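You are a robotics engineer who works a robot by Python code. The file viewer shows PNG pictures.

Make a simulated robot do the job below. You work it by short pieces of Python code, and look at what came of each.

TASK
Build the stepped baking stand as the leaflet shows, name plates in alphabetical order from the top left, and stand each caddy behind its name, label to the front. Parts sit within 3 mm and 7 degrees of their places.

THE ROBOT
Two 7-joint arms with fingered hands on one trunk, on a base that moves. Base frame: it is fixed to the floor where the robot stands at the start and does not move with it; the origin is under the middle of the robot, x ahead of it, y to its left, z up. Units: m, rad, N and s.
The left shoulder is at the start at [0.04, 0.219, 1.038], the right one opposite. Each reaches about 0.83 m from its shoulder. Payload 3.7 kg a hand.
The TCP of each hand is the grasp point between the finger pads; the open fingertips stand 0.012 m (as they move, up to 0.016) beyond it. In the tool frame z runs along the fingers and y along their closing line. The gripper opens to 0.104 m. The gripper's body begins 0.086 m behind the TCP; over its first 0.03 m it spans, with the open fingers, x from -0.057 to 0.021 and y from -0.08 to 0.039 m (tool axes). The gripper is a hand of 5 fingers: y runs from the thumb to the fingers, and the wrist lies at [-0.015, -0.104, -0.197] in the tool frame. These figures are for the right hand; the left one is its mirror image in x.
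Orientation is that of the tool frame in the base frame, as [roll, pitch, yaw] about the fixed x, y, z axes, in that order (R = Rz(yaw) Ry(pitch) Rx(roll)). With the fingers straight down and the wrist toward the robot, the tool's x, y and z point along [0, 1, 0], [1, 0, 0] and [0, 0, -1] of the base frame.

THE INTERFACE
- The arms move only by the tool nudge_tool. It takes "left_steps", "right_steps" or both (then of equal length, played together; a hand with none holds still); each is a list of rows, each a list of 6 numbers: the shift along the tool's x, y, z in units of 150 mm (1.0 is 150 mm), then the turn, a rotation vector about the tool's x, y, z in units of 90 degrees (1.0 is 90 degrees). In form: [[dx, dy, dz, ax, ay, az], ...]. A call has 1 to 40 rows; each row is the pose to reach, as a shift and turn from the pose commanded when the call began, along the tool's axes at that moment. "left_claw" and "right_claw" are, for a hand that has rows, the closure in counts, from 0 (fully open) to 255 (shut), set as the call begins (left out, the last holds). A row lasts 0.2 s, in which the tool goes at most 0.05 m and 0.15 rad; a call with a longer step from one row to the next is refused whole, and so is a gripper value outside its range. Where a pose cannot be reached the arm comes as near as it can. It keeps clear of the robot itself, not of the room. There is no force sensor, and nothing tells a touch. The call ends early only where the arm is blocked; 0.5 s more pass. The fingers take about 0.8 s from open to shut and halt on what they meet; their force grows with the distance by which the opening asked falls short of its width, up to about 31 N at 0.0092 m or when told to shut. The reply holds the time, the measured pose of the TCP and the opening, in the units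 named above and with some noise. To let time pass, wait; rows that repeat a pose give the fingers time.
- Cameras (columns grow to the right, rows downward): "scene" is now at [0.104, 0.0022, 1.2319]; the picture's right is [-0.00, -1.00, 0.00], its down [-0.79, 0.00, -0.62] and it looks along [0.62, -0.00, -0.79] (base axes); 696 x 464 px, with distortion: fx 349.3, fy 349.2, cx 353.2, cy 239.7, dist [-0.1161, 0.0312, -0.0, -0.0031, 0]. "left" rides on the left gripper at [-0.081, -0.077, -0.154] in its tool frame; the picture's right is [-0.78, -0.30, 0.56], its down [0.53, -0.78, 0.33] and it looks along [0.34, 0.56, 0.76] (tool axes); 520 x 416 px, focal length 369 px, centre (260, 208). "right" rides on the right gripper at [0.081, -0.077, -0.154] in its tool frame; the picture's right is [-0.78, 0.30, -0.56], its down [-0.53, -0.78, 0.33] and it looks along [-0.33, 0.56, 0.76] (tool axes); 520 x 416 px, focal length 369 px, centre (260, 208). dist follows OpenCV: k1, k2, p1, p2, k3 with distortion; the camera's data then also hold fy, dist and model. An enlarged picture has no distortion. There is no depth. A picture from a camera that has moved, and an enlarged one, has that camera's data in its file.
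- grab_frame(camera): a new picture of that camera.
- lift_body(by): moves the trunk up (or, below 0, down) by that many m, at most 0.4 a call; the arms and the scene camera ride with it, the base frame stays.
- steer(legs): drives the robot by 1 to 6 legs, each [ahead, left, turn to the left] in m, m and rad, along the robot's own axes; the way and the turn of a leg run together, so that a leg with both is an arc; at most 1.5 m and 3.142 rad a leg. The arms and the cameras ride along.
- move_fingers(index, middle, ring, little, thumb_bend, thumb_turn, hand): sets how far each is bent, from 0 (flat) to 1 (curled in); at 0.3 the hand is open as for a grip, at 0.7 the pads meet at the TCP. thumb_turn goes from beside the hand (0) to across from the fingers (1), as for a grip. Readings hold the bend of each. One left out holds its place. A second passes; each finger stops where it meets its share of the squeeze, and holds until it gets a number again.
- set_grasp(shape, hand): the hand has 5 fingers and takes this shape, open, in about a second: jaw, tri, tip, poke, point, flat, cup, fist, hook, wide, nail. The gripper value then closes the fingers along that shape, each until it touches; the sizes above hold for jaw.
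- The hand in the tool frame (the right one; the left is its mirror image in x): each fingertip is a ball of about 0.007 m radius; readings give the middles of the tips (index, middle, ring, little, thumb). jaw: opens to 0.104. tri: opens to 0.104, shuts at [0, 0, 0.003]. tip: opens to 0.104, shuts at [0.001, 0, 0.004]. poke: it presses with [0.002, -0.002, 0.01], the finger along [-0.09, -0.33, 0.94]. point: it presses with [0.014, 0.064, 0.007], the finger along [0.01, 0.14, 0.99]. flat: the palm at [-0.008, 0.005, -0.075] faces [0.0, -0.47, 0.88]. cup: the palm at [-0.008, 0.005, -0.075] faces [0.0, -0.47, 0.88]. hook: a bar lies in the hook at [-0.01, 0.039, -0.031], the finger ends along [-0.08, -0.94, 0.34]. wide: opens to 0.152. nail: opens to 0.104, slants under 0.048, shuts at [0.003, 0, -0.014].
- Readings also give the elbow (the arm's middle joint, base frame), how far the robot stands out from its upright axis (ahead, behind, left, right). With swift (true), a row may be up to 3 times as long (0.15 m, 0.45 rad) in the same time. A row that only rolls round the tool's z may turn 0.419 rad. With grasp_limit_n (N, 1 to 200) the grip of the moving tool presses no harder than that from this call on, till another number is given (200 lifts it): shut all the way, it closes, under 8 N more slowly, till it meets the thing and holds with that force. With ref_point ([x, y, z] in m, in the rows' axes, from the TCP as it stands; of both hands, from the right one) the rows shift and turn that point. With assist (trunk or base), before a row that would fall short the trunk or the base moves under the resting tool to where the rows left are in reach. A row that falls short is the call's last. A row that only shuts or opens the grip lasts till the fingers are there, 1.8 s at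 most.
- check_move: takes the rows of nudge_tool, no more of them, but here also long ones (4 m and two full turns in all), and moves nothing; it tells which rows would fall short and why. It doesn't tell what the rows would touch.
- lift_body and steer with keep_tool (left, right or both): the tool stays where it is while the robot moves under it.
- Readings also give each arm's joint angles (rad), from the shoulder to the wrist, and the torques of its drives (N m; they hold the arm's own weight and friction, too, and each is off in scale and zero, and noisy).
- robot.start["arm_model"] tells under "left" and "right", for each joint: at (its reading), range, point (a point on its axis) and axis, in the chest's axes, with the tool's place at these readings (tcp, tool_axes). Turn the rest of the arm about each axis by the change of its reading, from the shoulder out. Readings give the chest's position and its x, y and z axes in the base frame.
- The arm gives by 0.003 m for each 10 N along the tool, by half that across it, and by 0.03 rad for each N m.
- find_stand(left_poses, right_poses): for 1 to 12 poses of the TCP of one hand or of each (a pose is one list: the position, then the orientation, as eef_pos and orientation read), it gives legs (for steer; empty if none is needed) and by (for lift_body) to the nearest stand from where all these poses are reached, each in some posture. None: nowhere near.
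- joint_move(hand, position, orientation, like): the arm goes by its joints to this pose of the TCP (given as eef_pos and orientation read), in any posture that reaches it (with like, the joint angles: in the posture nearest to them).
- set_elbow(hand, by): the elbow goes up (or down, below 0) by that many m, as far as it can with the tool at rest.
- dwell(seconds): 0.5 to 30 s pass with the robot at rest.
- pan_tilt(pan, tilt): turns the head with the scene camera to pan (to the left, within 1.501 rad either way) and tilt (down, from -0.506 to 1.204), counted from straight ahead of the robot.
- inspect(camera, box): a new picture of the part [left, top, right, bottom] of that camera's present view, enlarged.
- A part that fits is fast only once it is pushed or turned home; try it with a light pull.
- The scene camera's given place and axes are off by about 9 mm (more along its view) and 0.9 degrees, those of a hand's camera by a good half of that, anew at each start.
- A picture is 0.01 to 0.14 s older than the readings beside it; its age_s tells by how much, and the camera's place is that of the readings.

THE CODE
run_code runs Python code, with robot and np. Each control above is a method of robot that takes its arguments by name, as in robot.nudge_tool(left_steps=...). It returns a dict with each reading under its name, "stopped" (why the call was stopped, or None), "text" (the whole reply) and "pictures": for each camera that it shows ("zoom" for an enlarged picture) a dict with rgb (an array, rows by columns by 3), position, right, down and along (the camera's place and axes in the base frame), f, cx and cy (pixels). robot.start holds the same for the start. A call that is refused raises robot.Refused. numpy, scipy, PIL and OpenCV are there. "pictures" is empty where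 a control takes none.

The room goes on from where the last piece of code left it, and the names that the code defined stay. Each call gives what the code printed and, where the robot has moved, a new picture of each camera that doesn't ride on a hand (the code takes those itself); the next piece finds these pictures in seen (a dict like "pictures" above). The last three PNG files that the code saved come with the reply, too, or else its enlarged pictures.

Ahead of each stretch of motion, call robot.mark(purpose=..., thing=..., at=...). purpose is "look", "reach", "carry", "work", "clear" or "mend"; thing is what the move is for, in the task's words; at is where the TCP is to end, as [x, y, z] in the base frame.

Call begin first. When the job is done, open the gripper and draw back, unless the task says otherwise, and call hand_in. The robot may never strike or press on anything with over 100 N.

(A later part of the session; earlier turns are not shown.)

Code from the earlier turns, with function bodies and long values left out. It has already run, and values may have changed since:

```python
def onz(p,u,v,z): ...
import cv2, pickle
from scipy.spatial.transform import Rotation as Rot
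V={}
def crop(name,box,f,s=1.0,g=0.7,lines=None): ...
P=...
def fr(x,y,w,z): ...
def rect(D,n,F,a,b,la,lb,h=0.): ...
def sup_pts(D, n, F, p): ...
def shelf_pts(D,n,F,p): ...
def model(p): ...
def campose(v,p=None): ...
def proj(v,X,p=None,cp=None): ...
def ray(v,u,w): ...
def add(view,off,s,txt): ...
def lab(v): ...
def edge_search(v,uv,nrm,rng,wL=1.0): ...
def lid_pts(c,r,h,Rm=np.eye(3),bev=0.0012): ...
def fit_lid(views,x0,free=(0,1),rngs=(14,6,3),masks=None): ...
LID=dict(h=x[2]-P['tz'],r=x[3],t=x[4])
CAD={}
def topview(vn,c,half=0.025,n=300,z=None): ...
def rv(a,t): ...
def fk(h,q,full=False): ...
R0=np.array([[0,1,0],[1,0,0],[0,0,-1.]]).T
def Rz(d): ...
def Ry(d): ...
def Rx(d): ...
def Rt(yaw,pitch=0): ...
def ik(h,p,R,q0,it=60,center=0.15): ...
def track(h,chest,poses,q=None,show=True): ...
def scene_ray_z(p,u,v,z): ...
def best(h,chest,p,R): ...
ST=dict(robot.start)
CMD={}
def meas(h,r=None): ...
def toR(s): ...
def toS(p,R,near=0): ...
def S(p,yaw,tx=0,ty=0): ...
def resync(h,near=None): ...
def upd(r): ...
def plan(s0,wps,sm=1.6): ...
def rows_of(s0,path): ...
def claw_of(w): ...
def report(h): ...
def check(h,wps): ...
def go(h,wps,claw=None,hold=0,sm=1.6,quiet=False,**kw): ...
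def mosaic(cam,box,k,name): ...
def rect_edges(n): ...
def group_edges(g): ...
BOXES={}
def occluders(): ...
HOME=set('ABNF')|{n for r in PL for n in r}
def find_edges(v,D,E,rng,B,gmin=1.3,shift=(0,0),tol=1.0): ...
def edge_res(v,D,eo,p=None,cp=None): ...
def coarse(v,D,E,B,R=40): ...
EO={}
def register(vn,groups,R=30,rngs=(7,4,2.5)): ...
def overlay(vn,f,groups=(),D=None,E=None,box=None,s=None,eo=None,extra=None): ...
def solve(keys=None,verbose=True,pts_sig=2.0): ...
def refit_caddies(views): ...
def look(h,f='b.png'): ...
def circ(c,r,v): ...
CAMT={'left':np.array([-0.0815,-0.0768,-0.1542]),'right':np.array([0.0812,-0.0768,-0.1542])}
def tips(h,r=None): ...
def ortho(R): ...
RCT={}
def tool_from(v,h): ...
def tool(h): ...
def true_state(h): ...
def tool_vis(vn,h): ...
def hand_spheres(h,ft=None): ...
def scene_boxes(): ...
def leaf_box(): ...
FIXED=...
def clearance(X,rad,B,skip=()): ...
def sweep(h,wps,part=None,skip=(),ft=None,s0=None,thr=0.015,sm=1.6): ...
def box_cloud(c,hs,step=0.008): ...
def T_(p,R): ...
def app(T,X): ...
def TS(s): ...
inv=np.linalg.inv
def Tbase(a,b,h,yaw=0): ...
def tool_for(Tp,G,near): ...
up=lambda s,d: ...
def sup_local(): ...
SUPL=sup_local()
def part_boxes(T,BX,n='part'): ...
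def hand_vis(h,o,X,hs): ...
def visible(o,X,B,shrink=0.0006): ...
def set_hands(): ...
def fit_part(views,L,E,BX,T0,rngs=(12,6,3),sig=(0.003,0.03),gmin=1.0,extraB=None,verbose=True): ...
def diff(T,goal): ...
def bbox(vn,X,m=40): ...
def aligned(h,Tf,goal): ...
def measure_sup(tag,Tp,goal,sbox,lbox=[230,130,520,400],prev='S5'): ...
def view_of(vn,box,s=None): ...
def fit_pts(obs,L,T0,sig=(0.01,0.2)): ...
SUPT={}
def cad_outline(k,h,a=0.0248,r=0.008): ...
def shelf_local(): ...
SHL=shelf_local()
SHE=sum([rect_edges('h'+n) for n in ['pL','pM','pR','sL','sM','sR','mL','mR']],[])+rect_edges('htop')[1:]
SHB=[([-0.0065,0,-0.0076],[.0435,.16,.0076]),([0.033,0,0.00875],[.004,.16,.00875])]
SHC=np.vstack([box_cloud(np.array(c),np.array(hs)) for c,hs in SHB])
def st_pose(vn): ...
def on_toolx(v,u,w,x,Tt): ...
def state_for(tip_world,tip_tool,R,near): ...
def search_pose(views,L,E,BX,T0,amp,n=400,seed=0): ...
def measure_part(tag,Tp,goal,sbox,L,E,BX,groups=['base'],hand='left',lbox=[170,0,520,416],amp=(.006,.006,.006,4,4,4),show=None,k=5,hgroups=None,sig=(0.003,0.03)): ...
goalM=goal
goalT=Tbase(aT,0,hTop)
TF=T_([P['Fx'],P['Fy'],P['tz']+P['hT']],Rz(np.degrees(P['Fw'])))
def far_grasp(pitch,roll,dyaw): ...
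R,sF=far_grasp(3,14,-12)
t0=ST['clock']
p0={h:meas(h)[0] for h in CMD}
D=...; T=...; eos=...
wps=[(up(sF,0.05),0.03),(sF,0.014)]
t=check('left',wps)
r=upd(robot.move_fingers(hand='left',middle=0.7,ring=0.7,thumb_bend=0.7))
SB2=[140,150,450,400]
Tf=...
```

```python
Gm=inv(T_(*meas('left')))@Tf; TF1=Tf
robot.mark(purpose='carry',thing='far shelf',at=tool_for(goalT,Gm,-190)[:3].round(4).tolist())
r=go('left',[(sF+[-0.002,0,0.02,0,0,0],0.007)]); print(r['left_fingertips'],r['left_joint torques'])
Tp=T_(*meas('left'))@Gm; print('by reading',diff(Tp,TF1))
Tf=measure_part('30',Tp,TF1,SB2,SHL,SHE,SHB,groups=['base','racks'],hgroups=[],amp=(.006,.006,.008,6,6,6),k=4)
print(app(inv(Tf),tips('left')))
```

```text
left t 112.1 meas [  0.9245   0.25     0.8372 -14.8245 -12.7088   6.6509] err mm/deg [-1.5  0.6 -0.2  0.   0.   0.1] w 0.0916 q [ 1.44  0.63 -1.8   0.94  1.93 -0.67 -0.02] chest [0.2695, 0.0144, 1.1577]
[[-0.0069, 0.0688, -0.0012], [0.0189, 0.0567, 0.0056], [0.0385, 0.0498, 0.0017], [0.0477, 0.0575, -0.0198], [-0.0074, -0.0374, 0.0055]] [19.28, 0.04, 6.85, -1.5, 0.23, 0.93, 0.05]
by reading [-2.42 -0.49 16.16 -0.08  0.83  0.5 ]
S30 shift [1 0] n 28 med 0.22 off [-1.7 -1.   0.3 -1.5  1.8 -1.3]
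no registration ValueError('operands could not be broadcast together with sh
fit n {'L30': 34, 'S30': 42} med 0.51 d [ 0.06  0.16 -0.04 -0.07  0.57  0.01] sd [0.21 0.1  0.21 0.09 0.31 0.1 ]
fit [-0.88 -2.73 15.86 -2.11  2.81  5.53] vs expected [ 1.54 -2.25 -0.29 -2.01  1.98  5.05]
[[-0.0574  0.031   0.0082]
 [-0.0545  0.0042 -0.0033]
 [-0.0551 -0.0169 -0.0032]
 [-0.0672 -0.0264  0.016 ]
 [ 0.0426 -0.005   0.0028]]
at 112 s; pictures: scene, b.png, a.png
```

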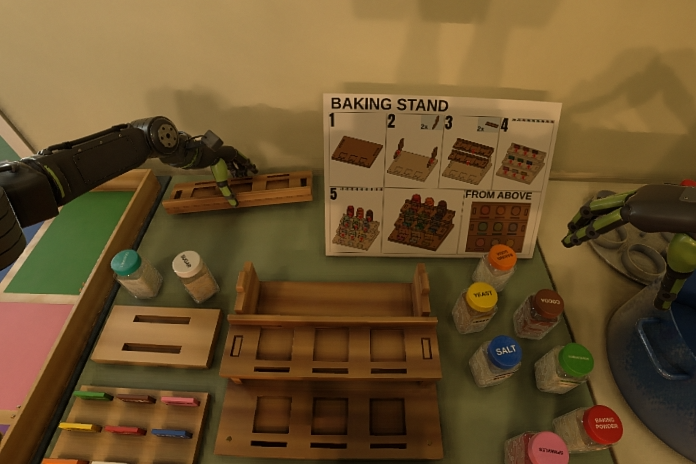

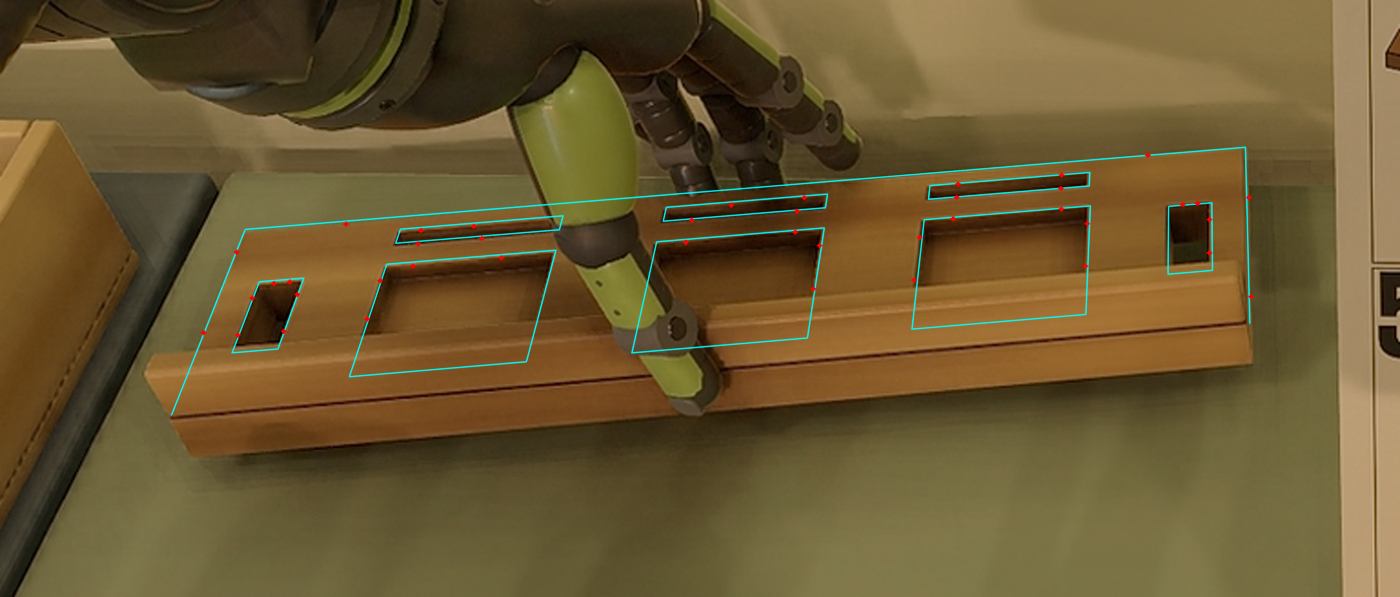

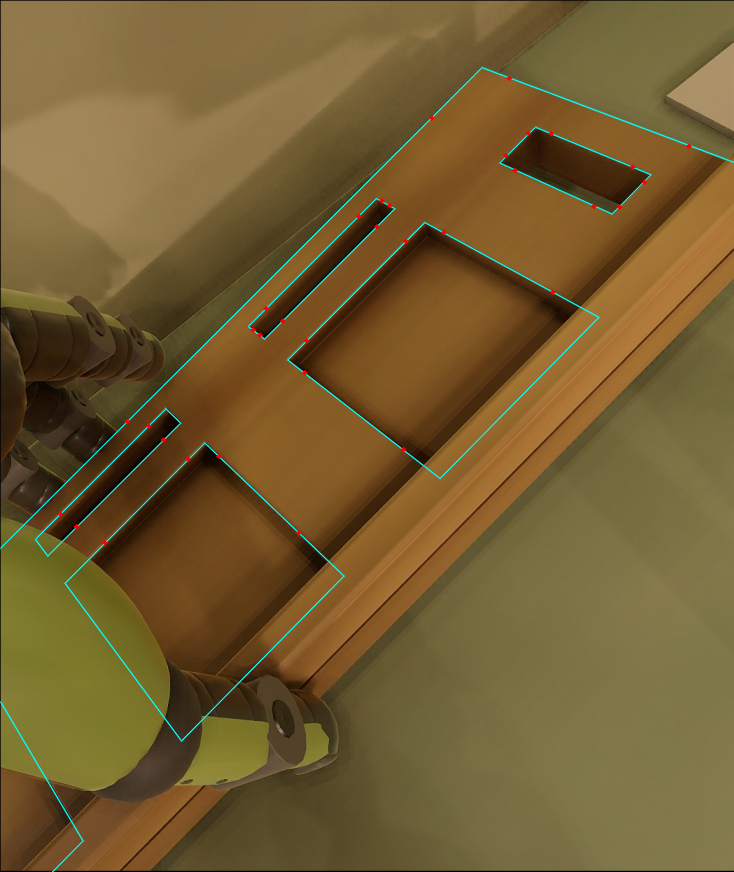

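```python
T30=Tf; p30=T_(*meas('left'))
r=upd(robot.dwell(seconds=2.0)); print(r['left_fingertips'])
mosaic('left',[170,0,520,416],3,'L31'); a=V['L30']['rgb'].astype(np.float32).mean(2); b=V['L31']['rgb'].astype(np.float32).mean(2)
for nm,(x,y) in dict(mortise=(820,240),slot=(460,380),pocket=(290,650),finger=(130,640),thumb=(410,1030)).items():
    sl=(slice(y-70,y+70),slice(x-70,x+70)); print(nm,np.round(cv2.phaseCorrelate(a[sl].copy(),b[sl].copy(),cv2.createHanningWindow((140,140),cv2.CV_32F))[0],2))
G=inv(TS(CMD['left']))@Tf; Gm=inv(T_(*meas('left')))@Tf
sg=tool_for(goalT,G,-200); print(sg)
def level(x,y,z,w): return tool_for(T_([x,y,z],Rz(w)),G,w-204)
w0=np.degrees(np.arctan2(Tf[1,0],Tf[0,0]))%360; print(w0)
wps=[(level(0.915,0.255,0.885,w0-4),0.022),(level(0.86,0.255,0.955,w0-22),0.03),(level(0.76,0.23,0.972,115),0.035),(level(0.69,0.14,0.972,50),0.035),(level(0.662,0.05,0.965,6),0.03),(up(sg,0.032),0.018)]
for s,v in wps: print(s.round(3))
sweep('left',wps,app(G,SHC),skip=('table',),thr=0.035,sm=2.0); t=check('left',wps); print(t)
```

```text
[[-0.0069, 0.0688, -0.0012], [0.0189, 0.0567, 0.0056], [0.0385, 0.0498, 0.0017], [0.0477, 0.0575, -0.0198], [-0.0074, -0.0374, 0.0055]]
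mortise [ 0.46 -0.21]
slot [-0.03 -0.26]
pocket [-0.01 -0.14]
finger [-0.03  0.04]
thumb [-0.   -0.04]
[   0.6616    0.0319    0.9141 -201.1242   10.2122   -4.4302]
185.5848611025615
[  0.912   0.254   0.892 -19.123 -10.361   4.071]
[  0.857   0.255   0.962 -37.123  -8.596   7.073]
[  0.758   0.232   0.979 -85.708  -0.382  11.125]
[   0.691    0.143    0.979 -150.708    9.922    5.048]
[   0.665    0.052    0.972 -194.708   10.643   -3.261]
[   0.662    0.032    0.946 -201.124   10.212   -4.43 ]
hand 30 rows: {'wall': (np.float64(17.4), 0.0)}
part 30 rows: {'supL0': (np.float64(31.7), 30.0), 'supL2': (np.float64(21.4), 30.0), 'supR0': (np.float64(31.7), 30.0), 'supR2': (np.float64(21.4), 30.0), 'wall': (np.float64(31.8), 0.0), 'leaflet': (np.float64(20.0), 19.0)}
left hand would fall short: row 25 (row 25: the arm would meet the robot's body; short by 0.007 m and 1.396 rad; another posture of the arm reaches the last pose; with assist the robot looks for a place from which the rows are in reach)
left fingertips at the last pose, as now bent (base frame): [[0.598, 0.062, 0.95], [0.6, 0.036, 0.937], [0.6, 0.015, 0.937], [0.587, 0.005, 0.957], [0.699, 0.026, 0.943]]
at 114 s; pictures: scene, 737_zoom.png, 738_zoom.png, 739_zoom.png
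```

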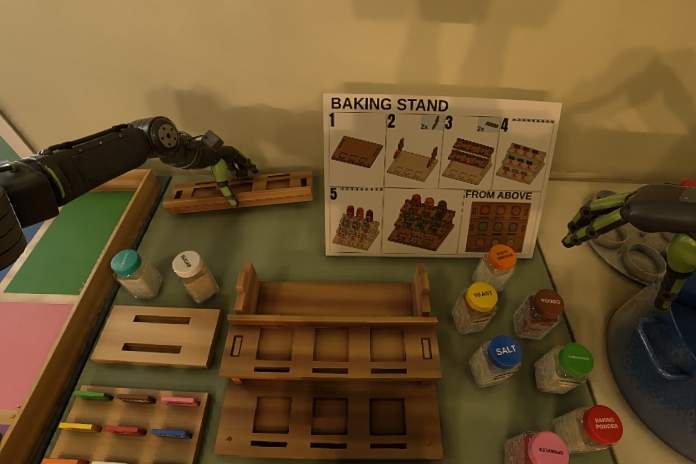

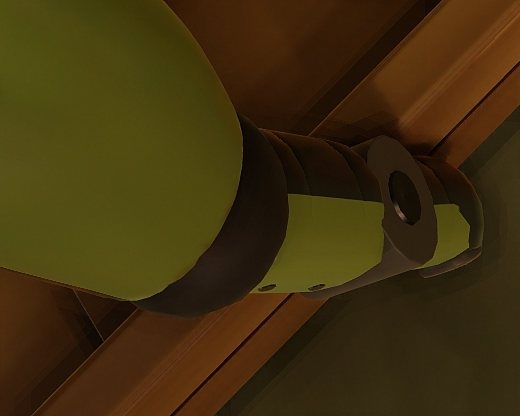

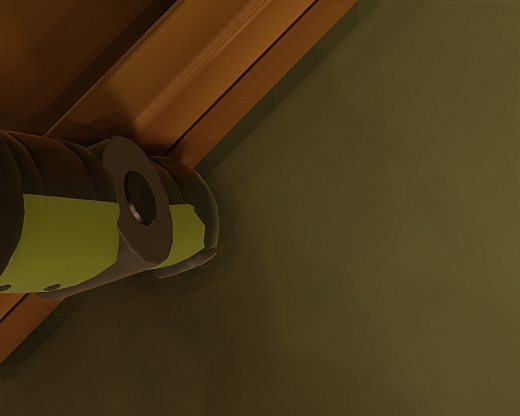

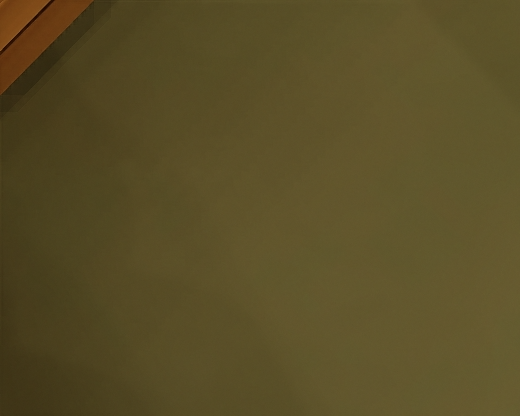

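```python
def rows_of(s0,path):
    Ra=toR(s0);out=[];prev=np.zeros(3)
    for s in path:
        w=Rot.from_matrix(Ra.T@toR(s)).as_rotvec();n=np.linalg.norm(w)
        if n>1.5:
            w2=w*(1-2*np.pi/n)
            if np.linalg.norm(w2-prev)<np.linalg.norm(w-prev): w=w2
        prev=w;out.append(np.r_[Ra.T@(s[:3]-s0[:3])/0.15,w/(np.pi/2)].round(6).tolist())
    return out
wps=[(level(0.915,0.255,0.885,w0-4),0.022),(level(0.86,0.26,0.955,w0-22),0.03),(level(0.745,0.25,0.972,115),0.035),(level(0.67,0.155,0.972,50),0.035),(level(0.658,0.05,0.965,6),0.03),(up(sg,0.032),0.018)]
sweep('left',wps,app(G,SHC),skip=('table',),thr=0.045,sm=2.0)
print(robot.check_move(left_steps=rows_of(CMD['left'],plan(CMD['left'],wps,2.0)))['text'])
print(check('left',wps[:-1]+[(up(sg,-0.005),0.02)]))
```

```text
hand 30 rows: {'wall': (np.float64(17.4), 0.0)}
part 30 rows: {'supL0': (np.float64(31.7), 30.0), 'supL2': (np.float64(21.4), 30.0), 'supR0': (np.float64(31.7), 30.0), 'supR2': (np.float64(21.4), 30.0), 'shM1': (np.float64(44.2), 30.0), 'wall': (np.float64(31.8), 0.0), 'leaflet': (np.float64(37.6), 7.0)}
every row is in reach
left fingertips at the last pose, as now bent (base frame): [[0.598, 0.062, 0.95], [0.6, 0.036, 0.937], [0.6, 0.015, 0.937], [0.587, 0.005, 0.957], [0.699, 0.026, 0.943]]
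every row is in reach
left fingertips at the last pose, as now bent (base frame): [[0.598, 0.063, 0.912], [0.6, 0.036, 0.9], [0.6, 0.015, 0.9], [0.587, 0.005, 0.92], [0.699, 0.026, 0.906]]
at 114 s; pictures: scene
```

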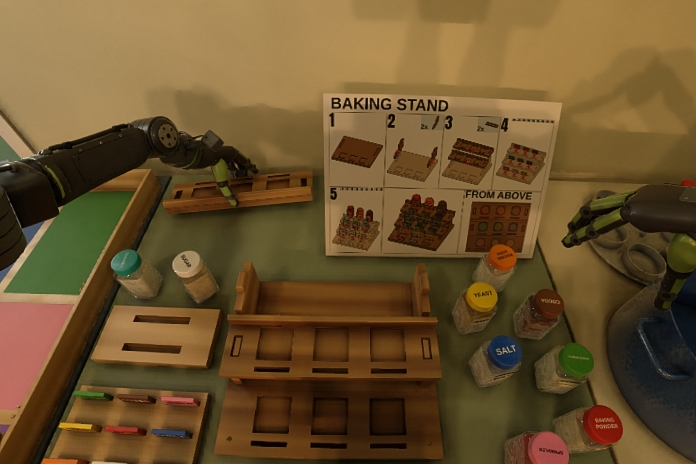

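```python
robot.mark(purpose='carry',thing='far shelf',at=sg[:3].round(4).tolist())
r=go('left',wps[:2],sm=2.0); print(r['left_fingertips'])
mosaic('left',[170,0,520,416],3,'L32'); b=V['L32']['rgb'].astype(np.float32).mean(2); sh={}
for nm,(x,y) in dict(mortise=(820,240),slot=(500,350),pocket=(290,650)).items():
    sl=(slice(y-70,y+70),slice(x-70,x+70)); sh[nm]=np.round(cv2.phaseCorrelate(a[sl].copy(),b[sl].copy(),cv2.createHanningWindow((140,140),cv2.CV_32F))[0],2)
print(sh); crop('L32',[0,0,2000,2000],'c.png',s=0.7)
if max(np.abs(sh['pocket']).max(),np.abs(sh['slot']).max()/2)<5:
    r=go('left',wps[2:],sm=2.5); print(r['left_fingertips'])
    Tp=T_(*meas('left'))@Gm; print('by reading',diff(Tp,goalT))
    Tf=measure_part('33',Tp,goalT,[200,230,470,464],SHL,SHE,SHB,groups=['base'],amp=(.006,.006,.008,5,5,6))
    print(app(inv(Tf),tips('left')))
```

```text
left t 116.0 meas [  0.8542   0.2607   0.9622 -37.0546  -8.4981   7.0966] err mm/deg [-2.4  1.   0.5  0.1  0.1  0. ] w 0.0915 q [ 1.62  0.88 -1.68  1.3   1.98 -0.94 -0.3 ] chest [0.2697, 0.0147, 1.1637]
[[-0.0069, 0.0688, -0.0012], [0.0189, 0.0567, 0.0056], [0.0385, 0.0498, 0.0017], [0.0477, 0.0575, -0.0198], [-0.0089, -0.0367, 0.0056]]
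{'mortise': array([-0.25,  0.39]), 'slot': array([-0.08,  0.21]), 'pocket': array([ 0.52, -0.1 ])}
left t 121.9 meas [   0.6604    0.0314    0.9476 -200.819    10.4112   -4.0552] err mm/deg [-1.2 -0.5  1.5  0.3  0.2  0.4] w 0.0643 q [ 1.67  0.   -1.8   1.26  2.13 -1.93 -2.16] chest [0.2697, 0.0117, 1.1626]
[[-0.0069, 0.0688, -0.0012], [0.0154, 0.0418, 0.0083], [0.0353, 0.0332, 0.0031], [0.0474, 0.058, -0.0195], [-0.0038, -0.0101, 0.0028]]
by reading [-3.64 -0.43 31.8   0.23  0.46  0.34]
S33 shift [1 1] n 52 med 0.15 off [-0.2  0.4 -0.3  1.  -0.1  0. ]
L33 shift [-2  2] n 16 med 0.11 off [-0.1  0.2 -0.5  1.6  1.3 -1.2]
fit n {'L33': 10, 'S33': 2} med 0.2 d [-0.6   0.01  0.6  -0.34 -0.16 -0.39] sd [1.62 3.   1.89 0.74 1.03 0.66]
fit [-7.59  1.27 35.47 -4.12 -4.66  3.64] vs expected [-3.94  1.7   3.67 -4.31 -5.14  3.31]
[[-0.0498  0.0322  0.0135]
 [-0.0345  0.004  -0.0035]
 [-0.0349 -0.0183 -0.0038]
 [-0.0626 -0.0245  0.0178]
 [ 0.0207 -0.0014  0.001 ]]
at 122 s; pictures: scene, c.png, b.png, a.png
```

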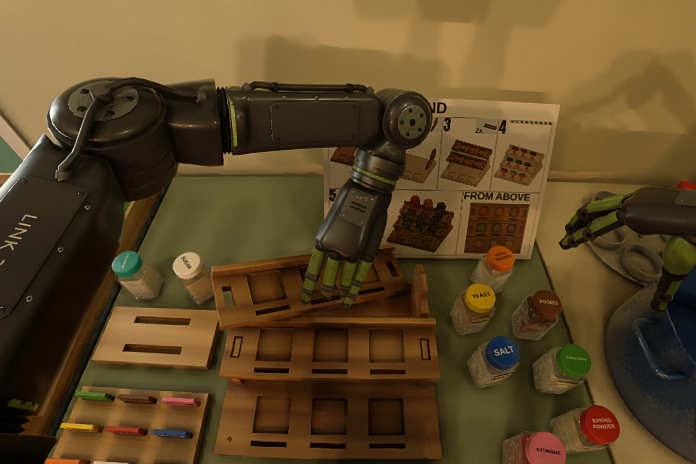

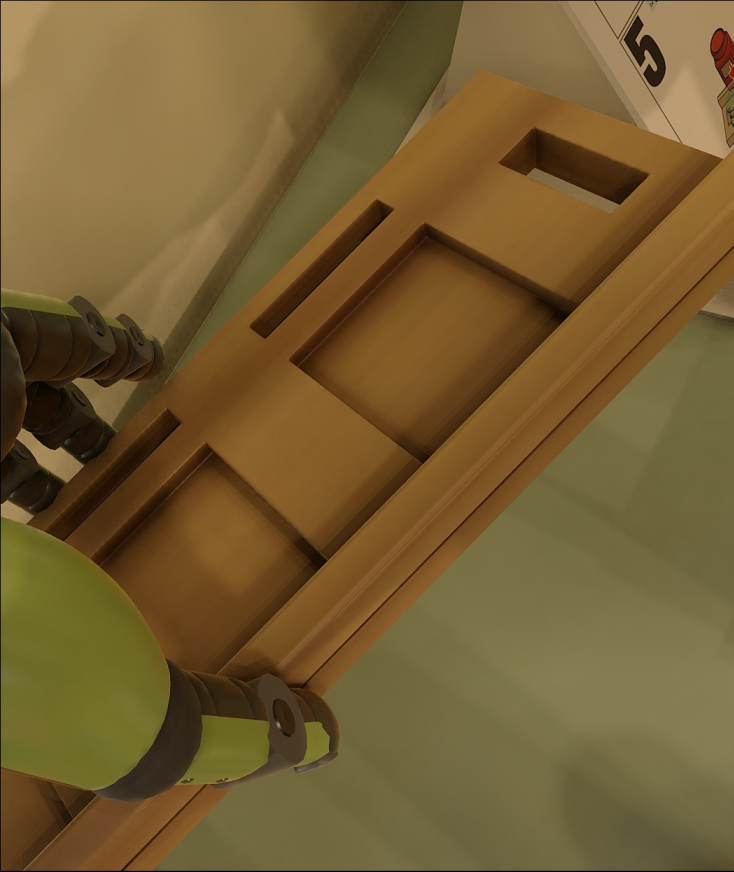

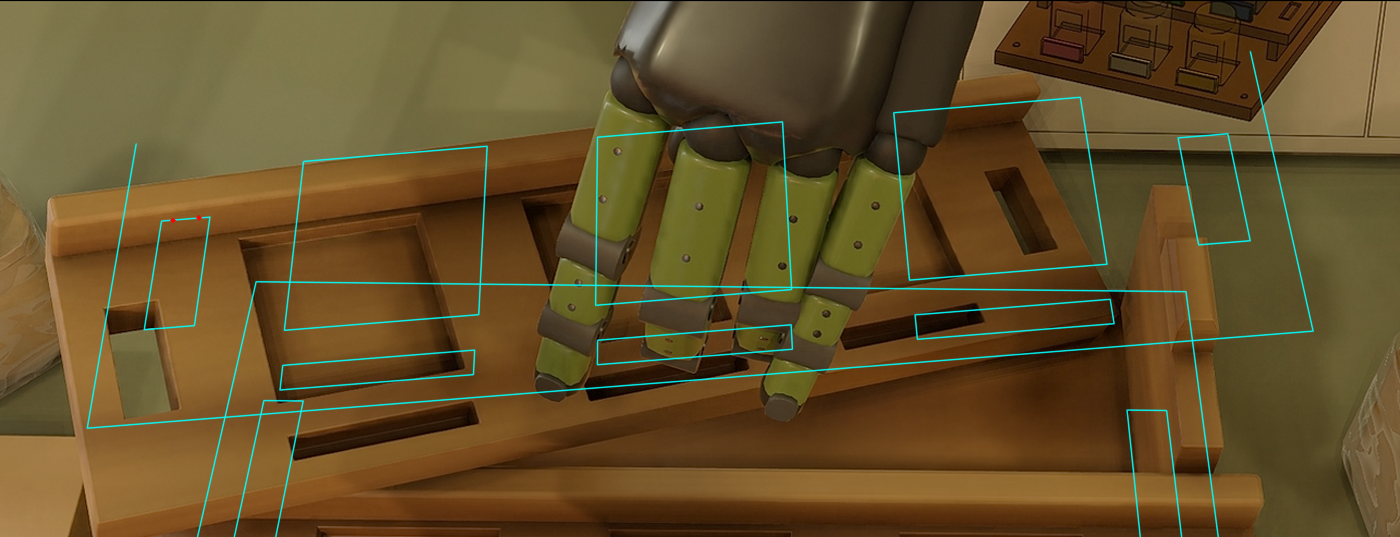

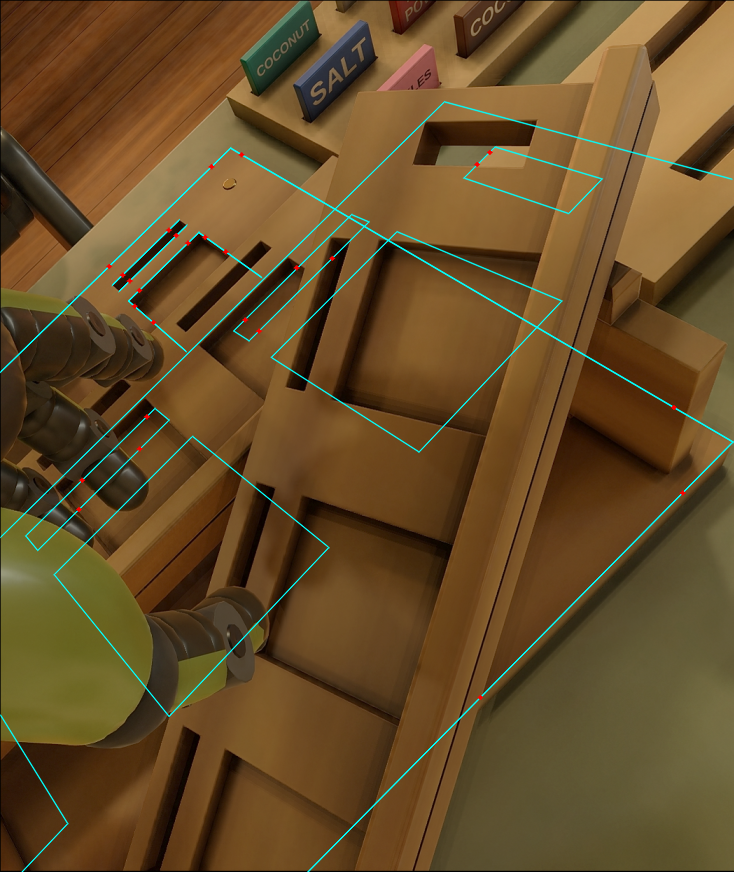

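```python
o,s=view_of('S33',bbox('S33',app(Tf,np.array(list(SHL.values()))),80))
obs=[('S33','h'+k,o+np.array(u)/s) for k,u in dict(mLBL=(105,310),mLBR=(158,299),mLFL=(124,420),mLFR=(178,409),pLBL=(239,240),pLBR=(421,212),pLFL=(279,403),pLFR=(465,370),sLBL=(289,437),sLBR=(472,401),sLFL=(295,461),sLFR=(479,424),mRBL=(985,172),mRBR=(1016,167),mRFL=(1025,255),mRFR=(1057,248),sRBR=(976,304),sRFR=(984,321),sRFL=(843,349),pMBL=(521,200),sMFL=(590,400),sMFR=(749,370)).items()]
obs+=[('L33','h'+k,np.array(u)/0.7) for k,u in dict(mLFL=(426,122),mLBL=(537,120),mLFR=(413,164),mLBR=(526,168),pLFL=(381,240),pLFR=(339,403),sLFL=(330,240),sLBL=(350,239),sLFR=(287,388),sLBR=(305,391),pMFL=(304,495),pRFL=(227,749),sRFL=(184,726),sRBL=(201,737)).items()]
T1=fit_pts(obs,SHL,goalT,sig=(0.1,1.0)); print(diff(T1,goalT))
Tf,D,eos=fit_part(['L33','S33'],SHL,SHE,SHB,T1,rngs=(5,3)); print('fit',diff(Tf,goalT)); TD=Tf
Tb=Tbase(0,0,0)
for k in ['hbotFL','hbotFR','hbotBL','hbotBR']: print(k,app(inv(Tb),D[k]))
print(Tf)
print({k:round(v*1000,1) for k,v in clearance(app(Tf,np.vstack([box_cloud(np.array(c),np.array(hs),0.002) for c,hs in SHB])),0,scene_boxes()).items() if v<0.03})
mosaic('scene',[90,170,640,464],4,'S34'); register('S34',['base','racks'],R=12); EO.pop('S34')
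for k in ['sugar','coconut','yeast','soda','cocoa','salt','cornstarch']: print(k,((fit_lid(['S34'],[*CAD[k],LID['r'],LID['t']],rngs=(8,3))[0][:3]-CAD[k])*1000).round(1))
D.update({'M'+k:app(goalM,v) for k,v in SHL.items()}); D.update({n+k:app(SUPT[n],v) for n in SUPT for k,v in SUPL.items()})
overlay('S34','a.png',D=D,E=SHE+[('M'+a,'M'+b) for a,b in SHE]+[(n+a,n+b) for n in SUPT for a,b in rect_edges('uhi')],eo=[])
```

```text
pts res [-0.3 -0.4 -0.4  2.1  1.4 -0.7  1.7  0.2 -0.  -0.4 -1.1  1.4 -1.1  0.4  0.6 -1.4 -0.7 -0.1  0.9 -0.1 -1.1 -0.4  0.6 -0.8 -1.3  0.2  0.8  0.  -1.4 -0.2  0.2
  0.6 -0.4 -1.   0.2  0.7  1.6  0.7 -0.4 -1.  -0.5  1.   0.6 -1.   0.6  0.5 -0.4  1.3  1.   0.7 -4.6 -1.6 -0.9  0.1 -9.8 -4.6  2.7 -3.3  1.3  0.6 -0.2 -1.1
  0.1  0.7 -0.9  0.4 -0.4  0.7  1.1  0.4  0.2 -1.1]
[ 12.33  24.84 -20.94  18.34  -2.67  22.15]
fit n {'L33': 48, 'S33': 60} med 0.32 d [-0.19  0.01  0.29 -0.05 -0.12 -0.03] sd [0.05 0.05 0.14 0.05 0.25 0.03]
fit [ 12.16  24.7  -20.68  18.32  -2.8   22.09]
hbotFL [0.0892 0.1517 0.0961]
hbotFR [ 0.2097 -0.1288  0.0009]
hbotBL [0.1697 0.1832 0.1053]
hbotBR [ 0.2902 -0.0973  0.01  ]
[[ 0.9288 -0.3704  0.0136  0.6705]
 [ 0.3555  0.8798 -0.3156  0.0554]
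 [ 0.105   0.2979  0.9488  0.8867]
 [ 0.      0.      0.      1.    ]]
{'supL0': np.float64(14.5), 'supL2': np.float64(1.2), 'supR0': np.float64(2.3), 'shM0': np.float64(16.1), 'shM1': np.float64(2.3), 'table': np.float64(20.2), 'base': np.float64(0.9), 'leaflet': np.float64(21.9)}
S34 shift [1 0] n 62 med 0.18 off [-1.3 -0.3 -0.  -0.3  1.5 -1. ]
sugar [-0.2 -0.1  0. ]
coconut [-0.3 -0.4  0. ]
yeast [ 0.3 -0.   0. ]
soda [ 0.4 -0.1  0. ]
cocoa [ 0.4 -0.2  0. ]
salt [ 0.2 -0.   0. ]
cornstarch [ 0.3 -0.3  0. ]
at 122 s; pictures: a.png
```

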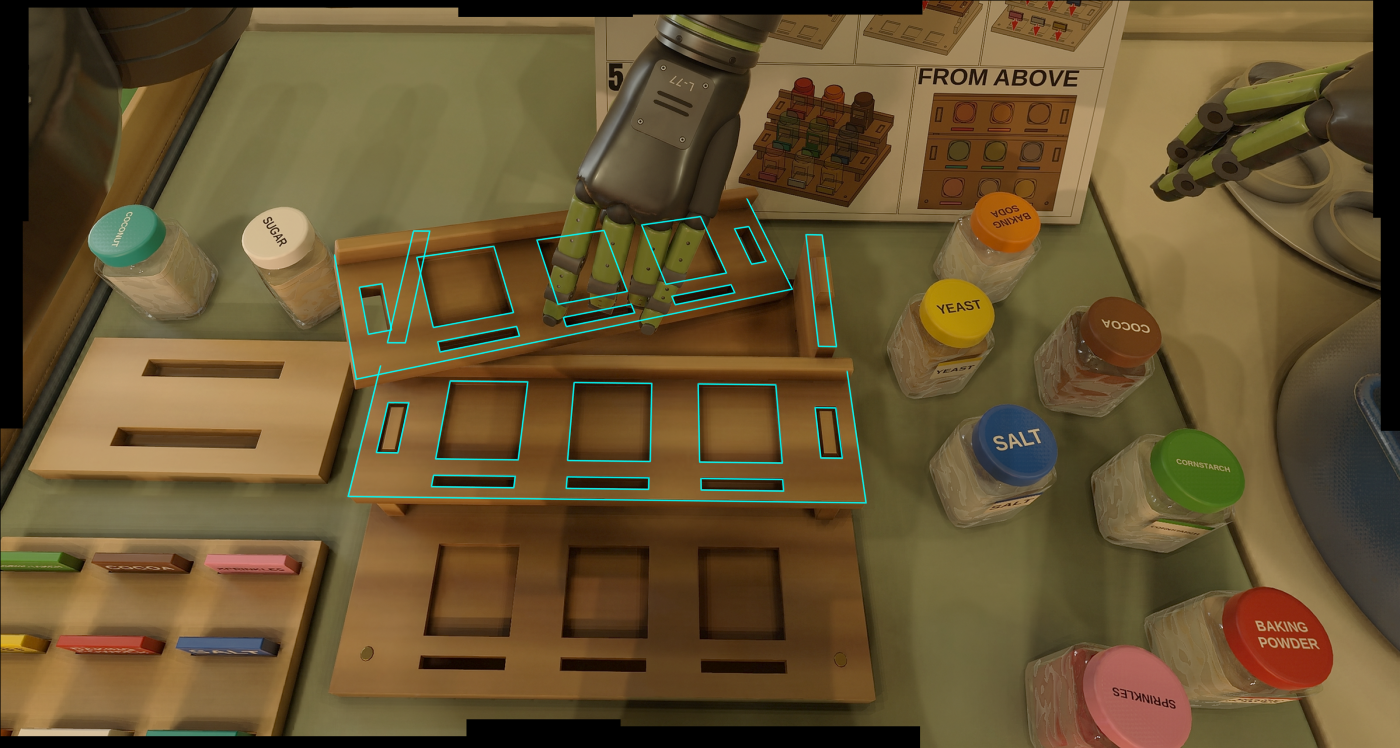

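```python
BOXES.update(part_boxes(TD,SHB,'fall'))
R=TD[:3,:3]@Rz(-13)@Ry(-4)@R0
ft=np.array([[-0.007,0.071,-0.002],[0.0117,0.0574,0.0042],[0.0277,0.0576,0.0002],[0.0441,0.0591,-0.0191],[0.002,-0.057,0.0022]])
sD=state_for(app(TD,[-0.0605,-0.004,-0.011]),ft[4],R,0); print(sD); print(app(inv(TD)@TS(sD),ft))
nrm=np.r_[TD[:3,2],0,0,0]; c=CMD['left']
wps=[(c+[0,0.01,0.035,25,-3,0],0.03),(S([0.66,0.06,1.0],-100,3,0),0.04),(sD+nrm*0.09-[0,0,0,20,5,0],0.04),(sD+nrm*0.05,0.02)]
sweep('left',wps,ft=ft,thr=0.03); sweep('left',[(sD,0.01)],ft=ft,s0=sD+nrm*0.05,thr=0.02)
print(check('left',wps+[(sD,0.02)]))
```

```text
[ 0.6721  0.0384  0.876   8.2229 18.9844 -3.2358]
[[ 0.0616 -0.0414  0.0021]
 [ 0.053  -0.0203 -0.005 ]
 [ 0.0565 -0.0046 -0.001 ]
 [ 0.0604  0.0113  0.0183]
 [-0.0605 -0.004  -0.011 ]]
hand 29 rows: {'fall1': (np.float64(24.3), 29.0)}
hand 7 rows: {'shM0': (np.float64(5.7), 7.0), 'shM1': (np.float64(1.2), 7.0), 'fall0': (np.float64(2.5), 5.7), 'fall1': (np.float64(7.6), 7.0)}
every row is in reach
left fingertips at the last pose, as now bent (base frame): [[0.739, 0.04, 0.883], [0.71, 0.061, 0.878], [0.698, 0.076, 0.888], [0.719, 0.083, 0.916], [0.661, 0.034, 0.871]]
at 122 s; pictures: scene
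```

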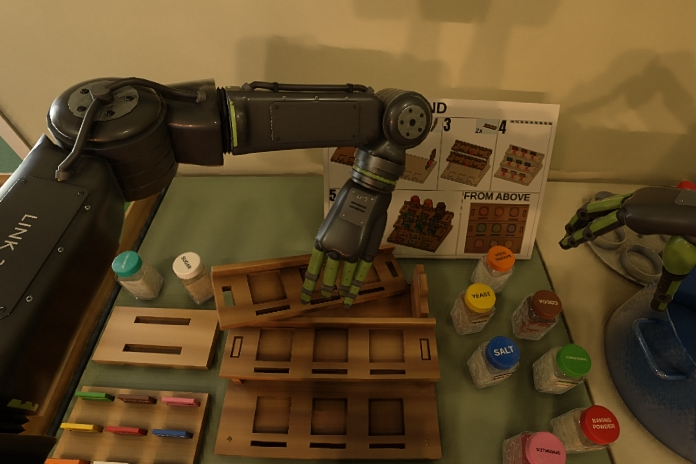

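```python
R=TD[:3,:3]@Rz(-11)@Ry(-4)@R0
sD=state_for(app(TD,[-0.060,-0.006,-0.011]),ft[4],R,0)
robot.mark(purpose='mend',thing='far shelf',at=sD[:3].round(4).tolist())
r=upd(robot.move_fingers(hand='left',index=0.2,middle=0.31,ring=0.31,little=0.27,thumb_bend=0.33))
wps=[(c+[0,0.01,0.035,25,-3,0],0.03),(S([0.66,0.06,1.0],-100,3,0),0.04),(sD+nrm*0.09-[0,0,0,20,5,0],0.04),(sD+nrm*0.055,0.025),(sD+nrm*0.028,0.012)]
r=go('left',wps); print(r['left_fingertips']); X=app(inv(TD),tips('left')); print(X)
set_hands(); mosaic('left',[170,0,520,416],3,'L35'); v=V['L35']; p,Rr=meas('left'); Rn=Rr@RCT['left']; v.update(position=p+Rr@CAMT['left'],right=Rn[:,0],down=Rn[:,1],along=Rn[:,2])
sav={k:BOXES.pop(k) for k in list(BOXES) if k.startswith('fall')}
T,D,eos=fit_part(['L35'],SHL,SHE,SHB,TD,rngs=(12,6,3)); print(diff(T,TD)); print(app(inv(T),tips('left'))); BOXES.update(sav)
overlay('L35','a.png',D=D,E=SHE,eo=eos['L35'],extra=[circ(c,0.007,V['L35']) for c in tips('left')],s=0.8)
```

```text
left t 129.3 meas [ 0.6724  0.0304  0.9026 10.3234 19.1806 -2.7815] err mm/deg [-1.   0.5 -0.   0.1  0.1  0.4] w 0.1137 q [ 1.84 -0.02 -2.06  1.96  1.15 -1.68  2.09] chest [0.27, 0.0117, 1.1598]
[[-0.0077, 0.0734, -0.0039], [0.0114, 0.0574, 0.0045], [0.0268, 0.0576, 0.0002], [0.0443, 0.0591, -0.0207], [0.0018, -0.0552, 0.0019]]
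[[ 0.0648 -0.0394  0.0314]
 [ 0.0532 -0.0177  0.0221]
 [ 0.0561 -0.0026  0.0264]
 [ 0.0596  0.0145  0.0474]
 [-0.0591 -0.0057  0.0176]]
fit n {'L35': 40} med 0.47 d [ 1.13  0.17 -0.8   0.17 -0.09  0.02] sd [0.19 0.06 0.36 0.19 0.24 0.1 ]
[ 0.97  0.8  -0.59  0.19 -0.03  0.01]
[[ 0.0637 -0.0395  0.0323]
 [ 0.0521 -0.0178  0.0229]
 [ 0.055  -0.0027  0.0272]
 [ 0.0585  0.0145  0.0481]
 [-0.0602 -0.0058  0.0185]]
at 129 s; pictures: scene, a.png
```

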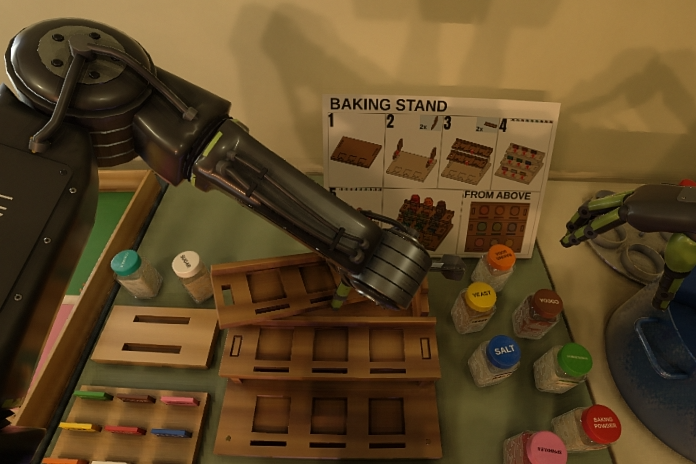

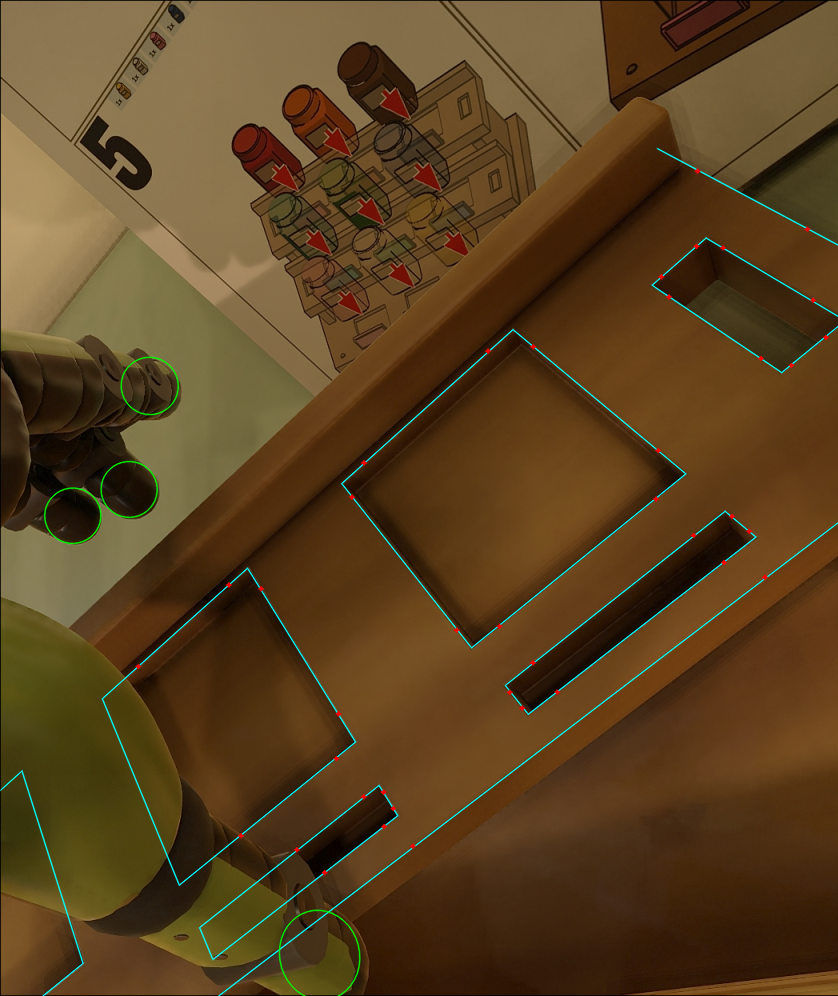

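```python
r=go('left',[(sD-nrm*0.0005,0.008)],grasp_limit_n=22); print(app(inv(TD),tips('left')))
r=upd(robot.move_fingers(hand='left',middle=0.7,ring=0.7,thumb_bend=0.7)); print(r['clock'],r['left_bend'],r['left_fingertips'],r['left_joint torques'])
r=upd(robot.dwell(seconds=0.6)); print(r['left_fingertips'])
for k in list(BOXES):
    if k.startswith('fall'): del BOXES[k]
SB3=[190,230,470,464]
Tf=measure_part('36',TD,TD,SB3,SHL,SHE,SHB,groups=['base'],hgroups=[],amp=(.008,.008,.006,5,5,8))
print(app(inv(Tf),tips('left')))
SHF=np.vstack([box_cloud(np.array(c),np.array(hs),0.002) for c,hs in SHB])
print({k:round(v*1000,1) for k,v in clearance(app(Tf,SHF),0,scene_boxes()).items() if v<0.03})
```

```text
left t 130.8 meas [ 0.6707  0.0384  0.8763 10.3234 19.1806 -2.7815] err mm/deg [-2.3 -0.4  0.7  0.1  0.1  0.4] w 0.1137 q [ 1.78 -0.02 -2.11  1.96  1.09 -1.66  2.12] chest [0.2699, 0.0117, 1.1598]
[[ 0.0633 -0.0396  0.0039]
 [ 0.0517 -0.0179 -0.0054]
 [ 0.0546 -0.0027 -0.0011]
 [ 0.0581  0.0144  0.0199]
 [-0.0606 -0.0059 -0.0099]]
132.1 [0.2, 0.38, 0.43, 0.26, 0.34, 0.97] [[-0.0077, 0.0734, -0.0039], [0.0176, 0.0459, 0.0089], [0.0354, 0.0416, 0.0026], [0.046, 0.0591, -0.0197], [-0.0027, -0.0503, 0.0042]] [12.53, 0.5, 4.9, -1.68, -0.41, -0.51, 0.23]
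[[-0.0077, 0.0734, -0.0039], [0.0176, 0.0459, 0.0089], [0.0354, 0.0416, 0.0026], [0.046, 0.0591, -0.0197], [-0.0026, -0.0498, 0.004]]
S36 shift [1 1] n 52 med 0.11 off [-0.3  0.1 -0.1  0.4  0.  -0.1]
no registration ValueError('operands could not be broadcast together with sh
fit n {'L36': 36, 'S36': 40} med 0.54 d [-0.09  0.17 -0.16 -0.27  0.06 -0.18] sd [0.13 0.07 0.21 0.07 0.22 0.05]
fit [-0.41 -0.03  0.5  -0.07  1.86  6.1 ] vs expected [-0.41 -0.03  0.5  -0.07  1.86  6.1 ]
[[ 0.0601 -0.0451  0.0087]
 [ 0.0426 -0.0136 -0.0075]
 [ 0.0428  0.0049 -0.0019]
 [ 0.0599  0.0111  0.0223]
 [-0.0548 -0.0059 -0.0144]]
{'supL0': np.float64(15.4), 'supL2': np.float64(2.3), 'supR0': np.float64(5.8), 'shM0': np.float64(17.1), 'shM1': np.float64(2.6), 'table': np.float64(20.3), 'base': np.float64(0.9), 'leaflet': np.float64(11.9)}
at 133 s; pictures: scene, b.png, a.png
```

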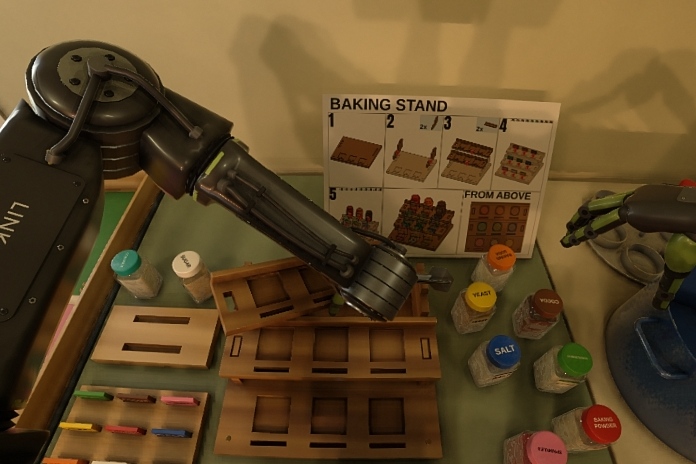

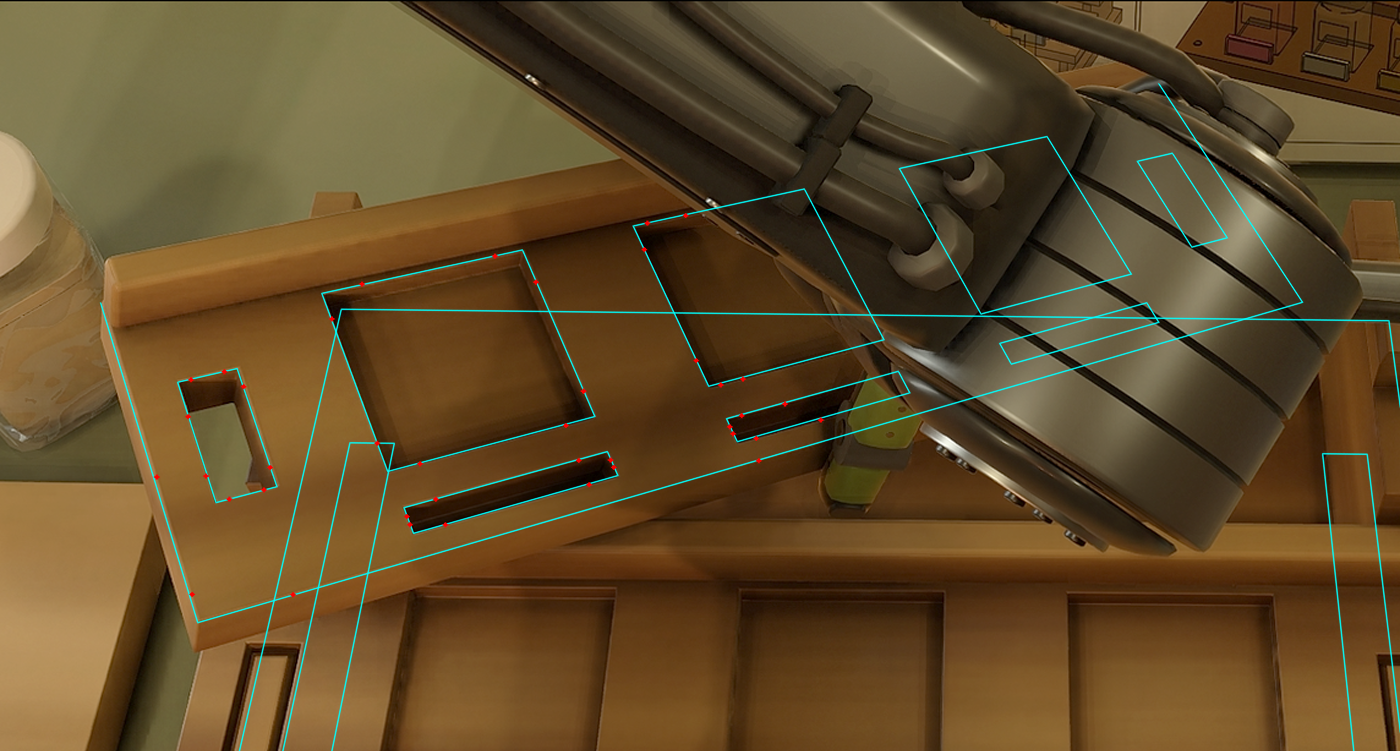

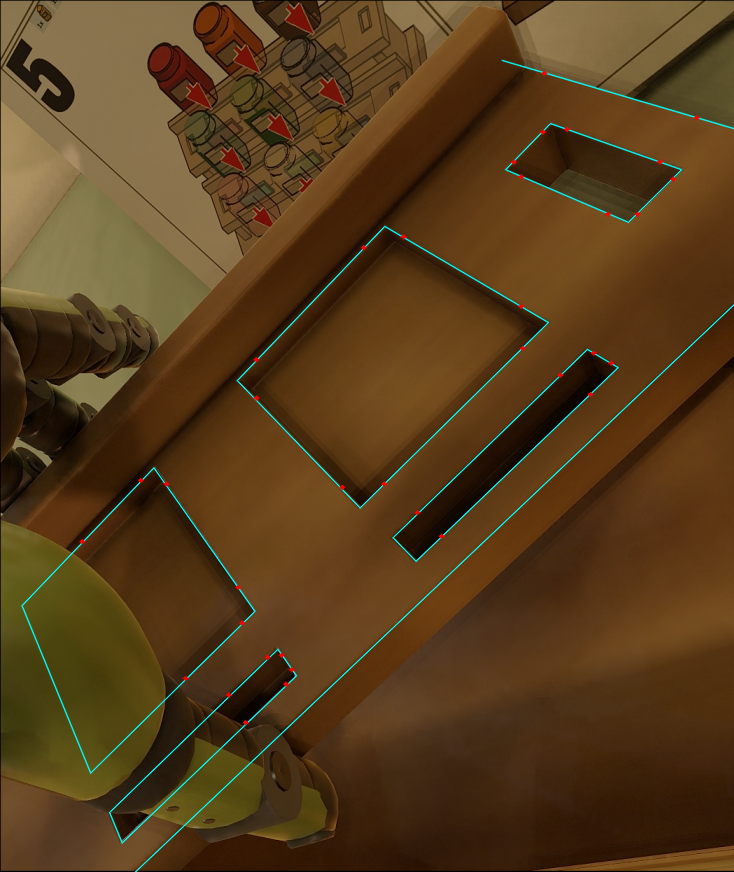

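```python
Gm=inv(T_(*meas('left')))@Tf; G=inv(TS(CMD['left']))@Tf; T36=Tf
def moved(T,dp,yaw=0,roll=0,piv=(-0.055,0,0)):
    c=app(T,piv); Rw=Rz(yaw)@Rot.from_rotvec(T[:3,0]*np.radians(roll)).as_matrix(); return T_(c+dp-Rw@T[:3,:3]@np.array(piv),Rw@T[:3,:3])
wps=[(tool_for(moved(Tf,[0.001,0.003,0.025],-3.5),G,10),0.007)]
sweep('left',wps,app(G,SHF[::3]),skip=('table',),thr=0.02)
r=go('left',wps); print(r['left_fingertips'])
Tp=T_(*meas('left'))@Gm
Tf=measure_part('37',Tp,T36,SB3,SHL,SHE,SHB,groups=['base'],hgroups=[],amp=(.006,.006,.006,6,5,7))
print(app(inv(Tf),tips('left'))); print({k:round(v*1000,1) for k,v in clearance(app(Tf,SHF),0,scene_boxes()).items() if v<0.04})
```

```text
hand 6 rows: {'shM0': (np.float64(13.7), 0.0), 'shM1': (np.float64(8.4), 0.0)}
part 6 rows: {'supL0': (np.float64(15.4), 0.0), 'supL2': (np.float64(2.3), 0.0), 'supR0': (np.float64(3.7), 6.0), 'shM0': (np.float64(17.1), 0.0), 'shM1': (np.float64(2.7), 0.0), 'base': (np.float64(0.9), 0.0), 'leaflet': (np.float64(13.1), 0.0)}
left t 134.1 meas [ 0.6725  0.0385  0.9013  6.7625 18.8147 -4.1016] err mm/deg [-1.9 -0.2  0.7  0.  -0.1  0.3] w 0.1072 q [ 1.84  0.02 -2.07  2.02  1.09 -1.65  2.06] chest [0.2702, 0.0118, 1.1598]
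[[-0.0077, 0.0734, -0.0039], [0.0176, 0.0459, 0.0089], [0.0354, 0.0416, 0.0026], [0.046, 0.0591, -0.0197], [-0.0056, -0.0487, 0.0046]]
S37 shift [1 1] n 54 med 0.13 off [-0.2  0.2 -0.1  0.3 -0.2 -0.1]
no registration ValueError('operands could not be broadcast together with sh
fit n {'L37': 40, 'S37': 34} med 0.41 d [-0.07  0.24 -0.08 -0.14  0.05 -0.09] sd [0.13 0.06 0.2  0.07 0.18 0.05]
fit [ 2.36 -1.78 23.58 -0.   -1.66 -1.44] vs expected [ 0.18 -1.32 -0.42 -0.05 -1.27  1.89]
[[ 0.0588 -0.0461  0.0079]
 [ 0.0424 -0.0139 -0.008 ]
 [ 0.0434  0.0046 -0.0023]
 [ 0.0609  0.0099  0.0218]
 [-0.0545 -0.0056 -0.0144]]
{'supL0': np.float64(37.8), 'supL2': np.float64(24.6), 'supR0': np.float64(4.2), 'shM0': np.float64(36.9), 'shM1': np.float64(22.3), 'base': np.float64(25.2), 'leaflet': np.float64(23.4)}
at 134 s; pictures: scene, b.png, a.png
```

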